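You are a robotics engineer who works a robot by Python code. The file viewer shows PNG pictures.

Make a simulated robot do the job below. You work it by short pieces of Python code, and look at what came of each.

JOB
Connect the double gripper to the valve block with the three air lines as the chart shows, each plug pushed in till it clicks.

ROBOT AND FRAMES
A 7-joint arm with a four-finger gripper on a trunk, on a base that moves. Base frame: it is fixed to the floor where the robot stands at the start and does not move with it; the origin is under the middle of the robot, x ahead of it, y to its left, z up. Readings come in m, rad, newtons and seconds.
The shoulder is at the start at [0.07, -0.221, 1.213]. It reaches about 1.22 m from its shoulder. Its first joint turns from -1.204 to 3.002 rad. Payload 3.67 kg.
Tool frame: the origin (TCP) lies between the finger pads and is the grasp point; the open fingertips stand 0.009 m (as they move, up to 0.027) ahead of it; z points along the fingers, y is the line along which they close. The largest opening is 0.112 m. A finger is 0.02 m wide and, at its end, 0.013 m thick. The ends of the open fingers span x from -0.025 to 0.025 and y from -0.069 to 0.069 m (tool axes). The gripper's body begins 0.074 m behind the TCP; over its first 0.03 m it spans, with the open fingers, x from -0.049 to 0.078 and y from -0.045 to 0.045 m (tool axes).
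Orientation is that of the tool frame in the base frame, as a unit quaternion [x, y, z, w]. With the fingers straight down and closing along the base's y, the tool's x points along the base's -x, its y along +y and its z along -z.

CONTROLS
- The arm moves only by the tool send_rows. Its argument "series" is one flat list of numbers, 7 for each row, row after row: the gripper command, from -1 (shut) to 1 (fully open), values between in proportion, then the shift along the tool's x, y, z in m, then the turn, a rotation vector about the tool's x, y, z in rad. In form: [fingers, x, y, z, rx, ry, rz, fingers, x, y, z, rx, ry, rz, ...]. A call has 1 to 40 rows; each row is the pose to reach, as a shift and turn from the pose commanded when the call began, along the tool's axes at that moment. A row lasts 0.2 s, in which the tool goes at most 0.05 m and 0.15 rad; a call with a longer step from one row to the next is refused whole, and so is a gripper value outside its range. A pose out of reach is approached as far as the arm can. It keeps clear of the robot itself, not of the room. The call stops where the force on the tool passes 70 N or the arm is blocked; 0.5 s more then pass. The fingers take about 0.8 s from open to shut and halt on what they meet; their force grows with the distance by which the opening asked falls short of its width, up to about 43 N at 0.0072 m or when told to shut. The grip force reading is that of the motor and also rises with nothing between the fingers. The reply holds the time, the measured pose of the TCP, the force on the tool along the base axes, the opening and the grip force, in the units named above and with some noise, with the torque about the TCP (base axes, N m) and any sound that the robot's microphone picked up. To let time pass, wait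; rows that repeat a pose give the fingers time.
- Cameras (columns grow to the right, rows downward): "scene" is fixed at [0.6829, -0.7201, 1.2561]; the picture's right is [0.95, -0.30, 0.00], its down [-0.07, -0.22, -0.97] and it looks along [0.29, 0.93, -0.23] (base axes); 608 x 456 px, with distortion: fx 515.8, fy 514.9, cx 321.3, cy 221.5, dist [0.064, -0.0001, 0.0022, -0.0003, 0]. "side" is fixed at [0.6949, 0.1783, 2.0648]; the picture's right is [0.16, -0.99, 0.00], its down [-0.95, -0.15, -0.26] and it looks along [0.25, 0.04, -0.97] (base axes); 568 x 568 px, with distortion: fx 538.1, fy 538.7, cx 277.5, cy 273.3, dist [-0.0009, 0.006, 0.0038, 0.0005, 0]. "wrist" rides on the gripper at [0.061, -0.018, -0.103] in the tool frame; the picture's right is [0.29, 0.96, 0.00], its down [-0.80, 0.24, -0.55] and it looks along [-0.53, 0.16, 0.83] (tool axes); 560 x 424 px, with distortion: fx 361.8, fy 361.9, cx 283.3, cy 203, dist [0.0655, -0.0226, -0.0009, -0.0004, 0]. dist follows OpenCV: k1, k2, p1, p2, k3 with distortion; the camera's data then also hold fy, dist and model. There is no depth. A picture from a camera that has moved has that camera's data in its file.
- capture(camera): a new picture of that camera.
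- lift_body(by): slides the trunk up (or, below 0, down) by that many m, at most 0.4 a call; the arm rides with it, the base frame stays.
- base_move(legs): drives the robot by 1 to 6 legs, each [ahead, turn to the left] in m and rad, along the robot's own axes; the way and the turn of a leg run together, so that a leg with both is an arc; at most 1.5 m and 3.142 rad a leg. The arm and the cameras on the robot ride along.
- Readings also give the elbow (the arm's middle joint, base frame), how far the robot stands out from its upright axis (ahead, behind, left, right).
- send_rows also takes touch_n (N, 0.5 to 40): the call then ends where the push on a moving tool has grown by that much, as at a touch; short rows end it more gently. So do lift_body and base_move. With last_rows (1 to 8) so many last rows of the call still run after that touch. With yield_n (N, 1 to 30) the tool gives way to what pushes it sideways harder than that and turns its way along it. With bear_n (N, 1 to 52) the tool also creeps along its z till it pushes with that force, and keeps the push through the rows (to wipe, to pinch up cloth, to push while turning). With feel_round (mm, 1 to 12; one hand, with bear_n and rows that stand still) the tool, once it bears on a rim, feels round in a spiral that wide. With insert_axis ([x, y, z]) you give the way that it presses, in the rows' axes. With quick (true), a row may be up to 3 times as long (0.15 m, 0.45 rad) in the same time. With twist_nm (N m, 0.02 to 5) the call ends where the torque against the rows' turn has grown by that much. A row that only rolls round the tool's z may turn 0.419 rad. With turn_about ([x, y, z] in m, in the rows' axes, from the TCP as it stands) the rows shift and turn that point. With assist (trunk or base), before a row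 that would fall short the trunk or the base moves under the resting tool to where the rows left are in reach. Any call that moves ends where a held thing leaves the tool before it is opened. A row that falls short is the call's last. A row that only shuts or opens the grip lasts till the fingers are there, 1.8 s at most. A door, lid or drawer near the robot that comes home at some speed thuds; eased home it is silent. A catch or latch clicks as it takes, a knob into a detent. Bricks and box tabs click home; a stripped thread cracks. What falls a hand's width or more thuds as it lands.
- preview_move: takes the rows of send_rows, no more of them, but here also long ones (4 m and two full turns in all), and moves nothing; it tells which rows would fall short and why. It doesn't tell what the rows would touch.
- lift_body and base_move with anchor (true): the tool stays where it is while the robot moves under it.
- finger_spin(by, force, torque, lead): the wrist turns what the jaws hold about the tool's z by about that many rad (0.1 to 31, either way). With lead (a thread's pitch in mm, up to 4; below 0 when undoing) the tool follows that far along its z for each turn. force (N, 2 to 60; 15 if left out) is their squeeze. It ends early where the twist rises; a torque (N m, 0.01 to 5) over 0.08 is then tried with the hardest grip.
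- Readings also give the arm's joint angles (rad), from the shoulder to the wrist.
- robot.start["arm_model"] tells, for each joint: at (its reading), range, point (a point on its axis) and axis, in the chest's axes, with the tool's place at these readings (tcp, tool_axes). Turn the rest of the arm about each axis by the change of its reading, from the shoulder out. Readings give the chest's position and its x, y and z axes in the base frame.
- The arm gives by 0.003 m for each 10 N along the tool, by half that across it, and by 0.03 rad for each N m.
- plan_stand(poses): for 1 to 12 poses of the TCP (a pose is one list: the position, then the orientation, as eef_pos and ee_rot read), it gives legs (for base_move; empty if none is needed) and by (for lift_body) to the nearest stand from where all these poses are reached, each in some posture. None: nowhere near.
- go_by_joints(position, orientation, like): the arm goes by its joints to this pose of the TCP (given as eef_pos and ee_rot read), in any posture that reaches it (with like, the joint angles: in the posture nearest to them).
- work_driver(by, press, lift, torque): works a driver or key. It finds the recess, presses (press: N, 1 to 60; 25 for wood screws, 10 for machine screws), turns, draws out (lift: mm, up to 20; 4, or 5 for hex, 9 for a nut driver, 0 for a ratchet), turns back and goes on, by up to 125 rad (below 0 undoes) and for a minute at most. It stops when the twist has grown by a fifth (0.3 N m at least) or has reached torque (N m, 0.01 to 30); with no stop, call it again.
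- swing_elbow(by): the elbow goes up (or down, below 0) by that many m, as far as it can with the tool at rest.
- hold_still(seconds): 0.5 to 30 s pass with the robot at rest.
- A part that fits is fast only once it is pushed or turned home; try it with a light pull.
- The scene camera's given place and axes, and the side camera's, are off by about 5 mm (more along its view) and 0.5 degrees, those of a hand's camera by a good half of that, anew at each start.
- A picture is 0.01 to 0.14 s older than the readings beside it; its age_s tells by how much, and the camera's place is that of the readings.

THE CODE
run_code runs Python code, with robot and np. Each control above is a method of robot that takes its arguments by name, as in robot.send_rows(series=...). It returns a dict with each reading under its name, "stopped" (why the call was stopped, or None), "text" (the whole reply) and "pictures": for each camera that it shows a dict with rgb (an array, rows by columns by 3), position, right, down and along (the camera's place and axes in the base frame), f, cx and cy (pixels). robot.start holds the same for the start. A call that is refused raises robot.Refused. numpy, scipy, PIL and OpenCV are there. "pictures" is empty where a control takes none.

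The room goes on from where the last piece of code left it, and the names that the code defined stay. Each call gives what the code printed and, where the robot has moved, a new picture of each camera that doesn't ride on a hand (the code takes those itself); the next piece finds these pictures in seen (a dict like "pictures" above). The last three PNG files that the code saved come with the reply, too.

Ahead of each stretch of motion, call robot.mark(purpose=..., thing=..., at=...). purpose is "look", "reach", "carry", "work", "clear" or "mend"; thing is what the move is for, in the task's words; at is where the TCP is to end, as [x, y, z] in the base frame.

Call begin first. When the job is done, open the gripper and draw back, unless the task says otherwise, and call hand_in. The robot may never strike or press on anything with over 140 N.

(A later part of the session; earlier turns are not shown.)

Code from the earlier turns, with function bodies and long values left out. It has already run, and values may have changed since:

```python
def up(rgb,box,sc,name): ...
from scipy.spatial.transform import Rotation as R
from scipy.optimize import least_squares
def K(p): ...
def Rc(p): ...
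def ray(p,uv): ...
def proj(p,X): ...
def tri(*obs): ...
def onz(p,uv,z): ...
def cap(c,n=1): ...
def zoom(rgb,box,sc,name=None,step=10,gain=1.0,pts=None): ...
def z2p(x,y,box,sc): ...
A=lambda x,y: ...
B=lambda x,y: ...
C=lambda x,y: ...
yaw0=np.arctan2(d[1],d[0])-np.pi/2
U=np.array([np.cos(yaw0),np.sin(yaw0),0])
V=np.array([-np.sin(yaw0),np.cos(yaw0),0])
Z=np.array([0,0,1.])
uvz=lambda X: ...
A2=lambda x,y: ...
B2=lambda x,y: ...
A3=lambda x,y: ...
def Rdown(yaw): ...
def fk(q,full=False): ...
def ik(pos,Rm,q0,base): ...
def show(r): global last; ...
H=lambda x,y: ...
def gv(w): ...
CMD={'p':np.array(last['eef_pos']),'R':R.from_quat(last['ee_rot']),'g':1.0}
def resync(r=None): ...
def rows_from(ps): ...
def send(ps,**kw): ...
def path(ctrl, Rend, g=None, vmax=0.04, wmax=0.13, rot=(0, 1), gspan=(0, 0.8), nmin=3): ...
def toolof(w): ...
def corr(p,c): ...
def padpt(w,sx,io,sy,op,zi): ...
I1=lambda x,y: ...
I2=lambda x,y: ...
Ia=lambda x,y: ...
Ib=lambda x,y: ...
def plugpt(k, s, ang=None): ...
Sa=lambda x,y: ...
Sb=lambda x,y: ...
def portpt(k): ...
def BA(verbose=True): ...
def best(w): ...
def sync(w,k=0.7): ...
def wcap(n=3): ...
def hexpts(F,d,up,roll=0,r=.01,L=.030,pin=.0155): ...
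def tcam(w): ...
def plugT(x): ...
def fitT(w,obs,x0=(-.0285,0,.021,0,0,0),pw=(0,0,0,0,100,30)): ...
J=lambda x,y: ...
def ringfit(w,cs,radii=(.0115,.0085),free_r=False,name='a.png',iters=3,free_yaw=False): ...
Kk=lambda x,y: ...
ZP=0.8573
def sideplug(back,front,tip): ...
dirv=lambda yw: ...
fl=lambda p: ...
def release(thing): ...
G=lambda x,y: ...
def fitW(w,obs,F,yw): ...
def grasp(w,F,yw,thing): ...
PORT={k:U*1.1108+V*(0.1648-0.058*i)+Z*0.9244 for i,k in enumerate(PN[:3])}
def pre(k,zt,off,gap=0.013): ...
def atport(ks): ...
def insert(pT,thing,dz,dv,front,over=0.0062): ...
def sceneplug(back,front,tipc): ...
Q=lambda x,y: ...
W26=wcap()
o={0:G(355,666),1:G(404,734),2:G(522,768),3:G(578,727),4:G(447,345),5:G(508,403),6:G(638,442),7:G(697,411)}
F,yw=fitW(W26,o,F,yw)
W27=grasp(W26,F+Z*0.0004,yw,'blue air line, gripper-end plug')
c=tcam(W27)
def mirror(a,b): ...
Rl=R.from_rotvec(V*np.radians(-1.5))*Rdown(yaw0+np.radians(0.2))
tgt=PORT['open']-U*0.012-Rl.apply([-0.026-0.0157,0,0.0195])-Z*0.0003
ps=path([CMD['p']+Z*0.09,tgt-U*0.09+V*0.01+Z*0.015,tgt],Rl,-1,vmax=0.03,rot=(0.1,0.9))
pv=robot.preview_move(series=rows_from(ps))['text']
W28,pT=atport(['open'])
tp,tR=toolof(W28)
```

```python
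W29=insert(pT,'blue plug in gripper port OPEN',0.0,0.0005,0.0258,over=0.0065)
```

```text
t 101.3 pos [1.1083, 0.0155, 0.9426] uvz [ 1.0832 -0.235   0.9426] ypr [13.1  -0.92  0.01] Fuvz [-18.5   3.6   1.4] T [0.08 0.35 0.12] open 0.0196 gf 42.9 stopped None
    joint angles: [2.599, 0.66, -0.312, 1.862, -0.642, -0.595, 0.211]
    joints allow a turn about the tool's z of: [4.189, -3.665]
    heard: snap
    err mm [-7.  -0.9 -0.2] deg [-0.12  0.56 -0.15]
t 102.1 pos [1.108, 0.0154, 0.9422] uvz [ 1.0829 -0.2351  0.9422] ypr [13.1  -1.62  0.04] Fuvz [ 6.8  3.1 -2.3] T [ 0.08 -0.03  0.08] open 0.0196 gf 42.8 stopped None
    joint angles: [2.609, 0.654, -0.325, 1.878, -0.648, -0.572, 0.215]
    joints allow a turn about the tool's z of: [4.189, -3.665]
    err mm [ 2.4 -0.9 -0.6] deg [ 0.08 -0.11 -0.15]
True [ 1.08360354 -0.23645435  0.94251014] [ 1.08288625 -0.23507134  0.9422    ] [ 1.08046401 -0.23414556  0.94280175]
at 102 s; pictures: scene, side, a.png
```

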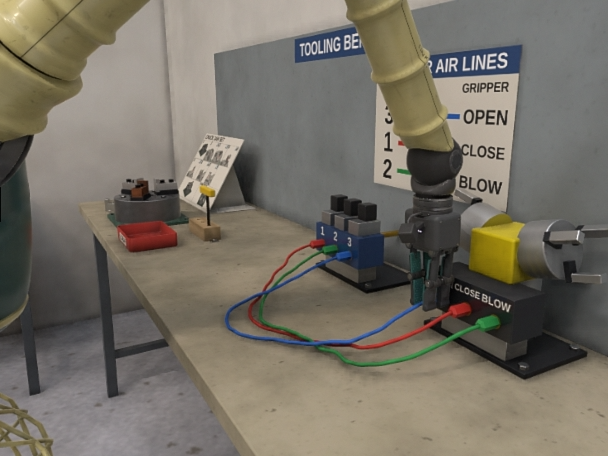

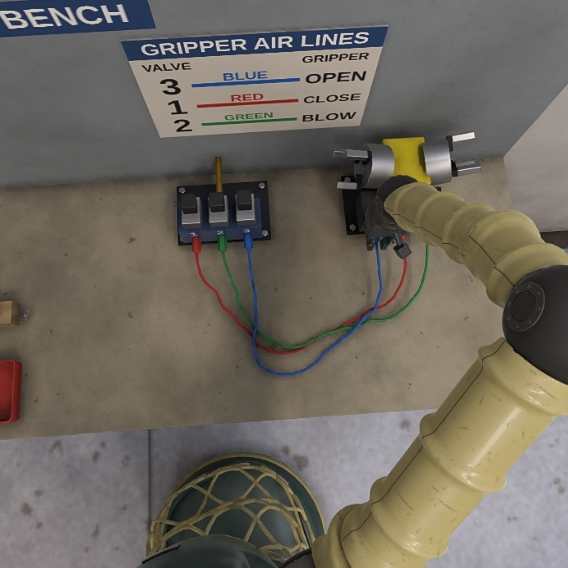

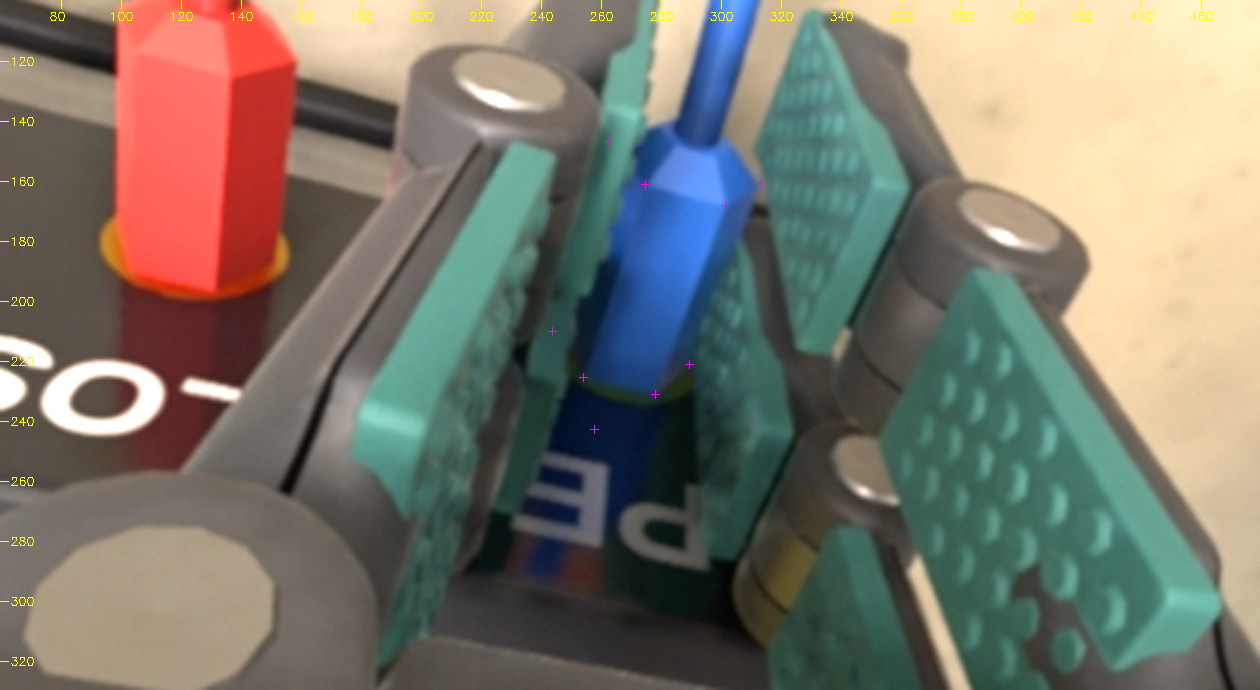

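```python
p0=CMD['p'].copy(); R0=CMD['R']; e=p0-U*0.008+Z*0.028; end=U*0.90+V*(-0.27)+Z*1.13
first=[(gv(.036),p0,R0),(gv(.036),p0-U*0.0005,R0),(gv(.036),p0-U*0.001+Z*0.001,R0),(gv(.036),p0-U*0.003+Z*0.011,R0),(gv(.036),e,R0)]
keep=dict(CMD); CMD.update(p=e,g=gv(.036))
rest=path([e+Z*0.06-U*0.03,end],Rdown(yaw0),1.0,gspan=(0.3,0.9))
CMD.update(keep)
robot.mark(purpose='clear',thing='blue plug in gripper port OPEN',at=fl(end))
send(first+rest[1:])
SE=cap('scene',5); DE=cap('side',5)
zoom(SE['rgb'],(210,200,550,380),4,'a.png',step=50,gain=1.3)
zoom(DE['rgb'],(170,180,460,390),4,'b.png',step=50,gain=1.3)
```

```text
t 106.2 pos [0.939, -0.0629, 1.1297] uvz [ 0.9006 -0.2732  1.1297] ypr [13.1  -0.23 -0.03] Fuvz [-0.7 -0.7  0.7] T [-0.03  0.02 -0.04] open 0.1123 gf 0.1 stopped None
    joint angles: [2.962, 0.199, -0.778, 2.203, -0.017, -0.668, -0.478]
    joints allow a turn about the tool's z of: [4.538, -2.443]
    err mm [ 0.6 -3.2 -0.3] deg [ 0.03 -0.23  0.05]
at 106 s; pictures: scene, side, a.png, b.png
```

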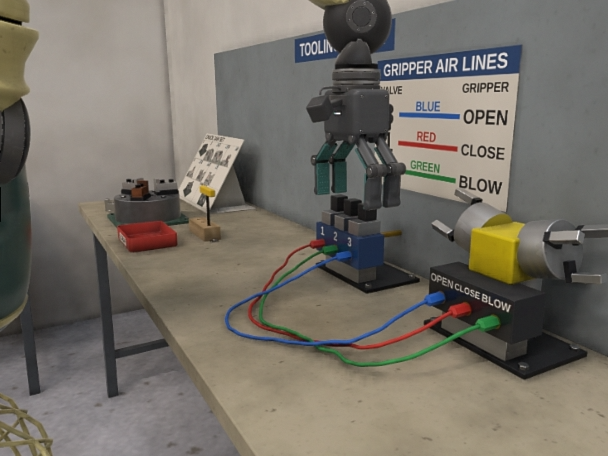

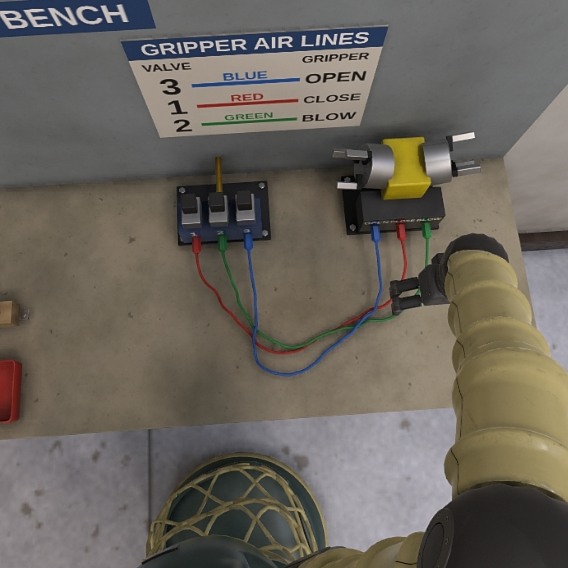

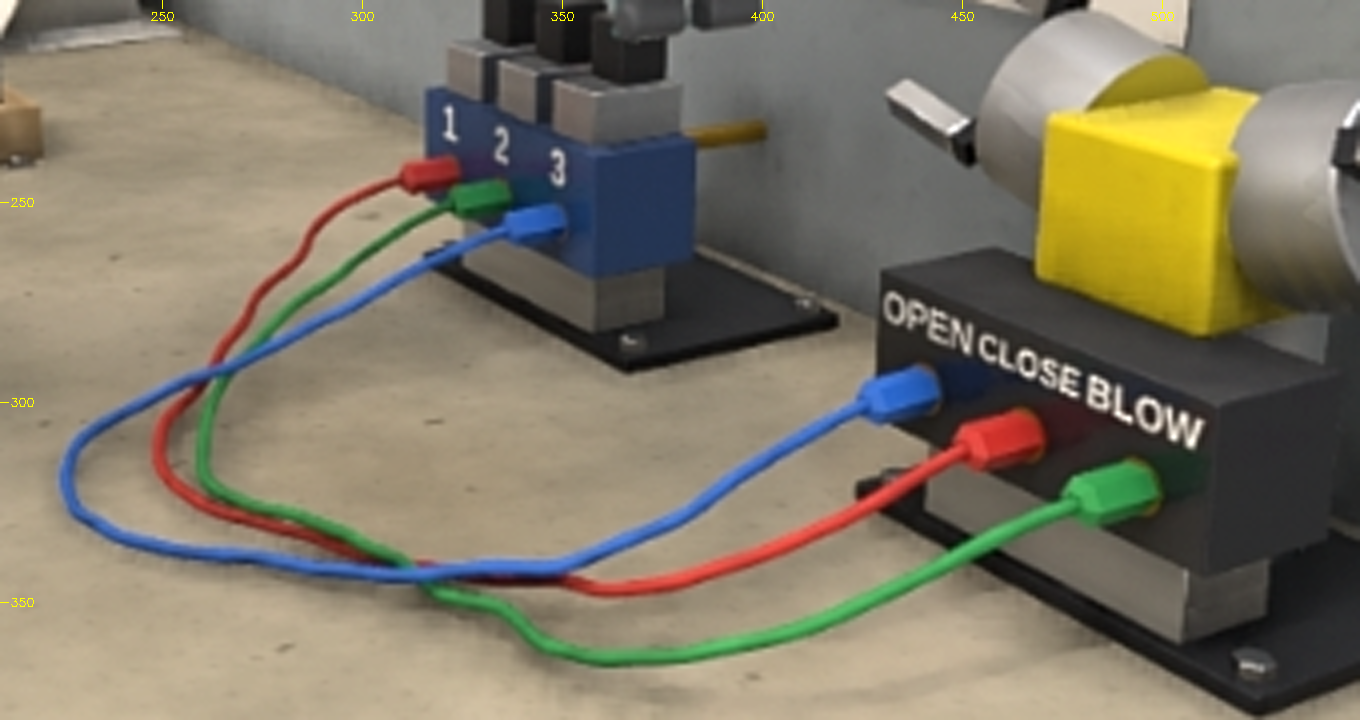

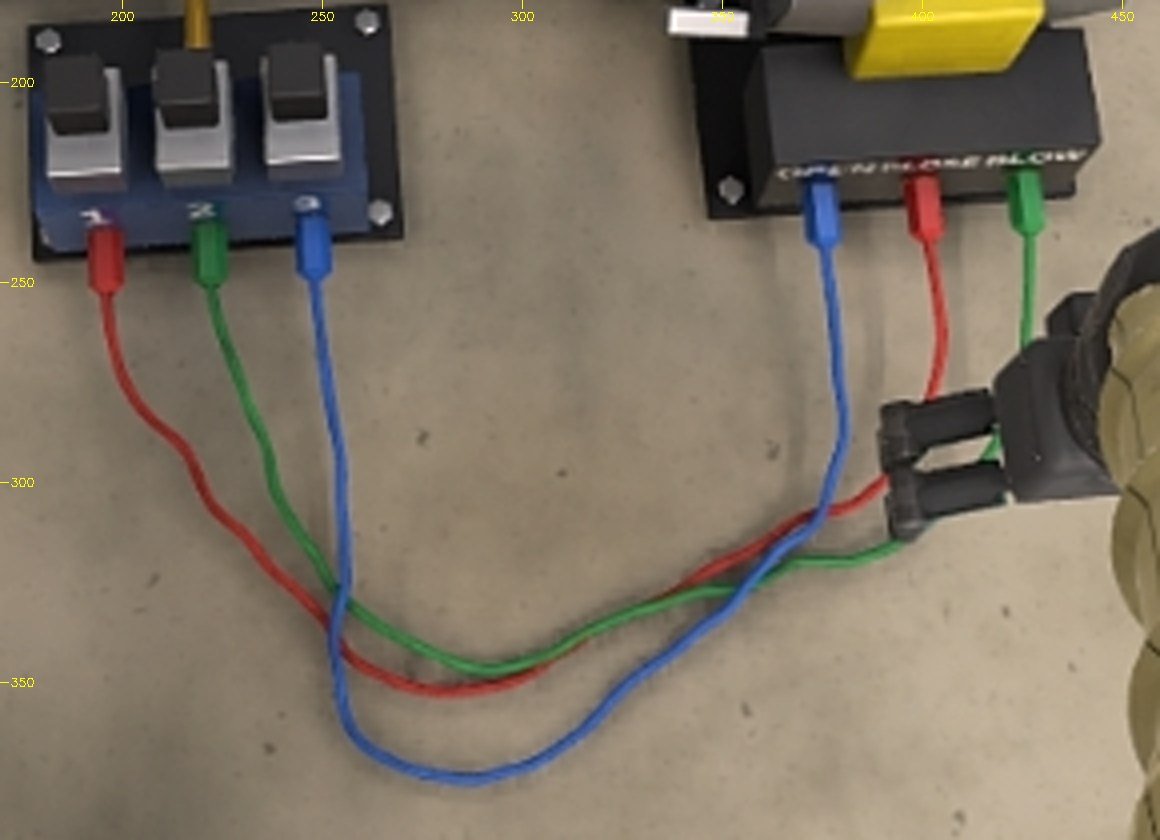

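Request:
hand_in()

```text
Handed in.
```

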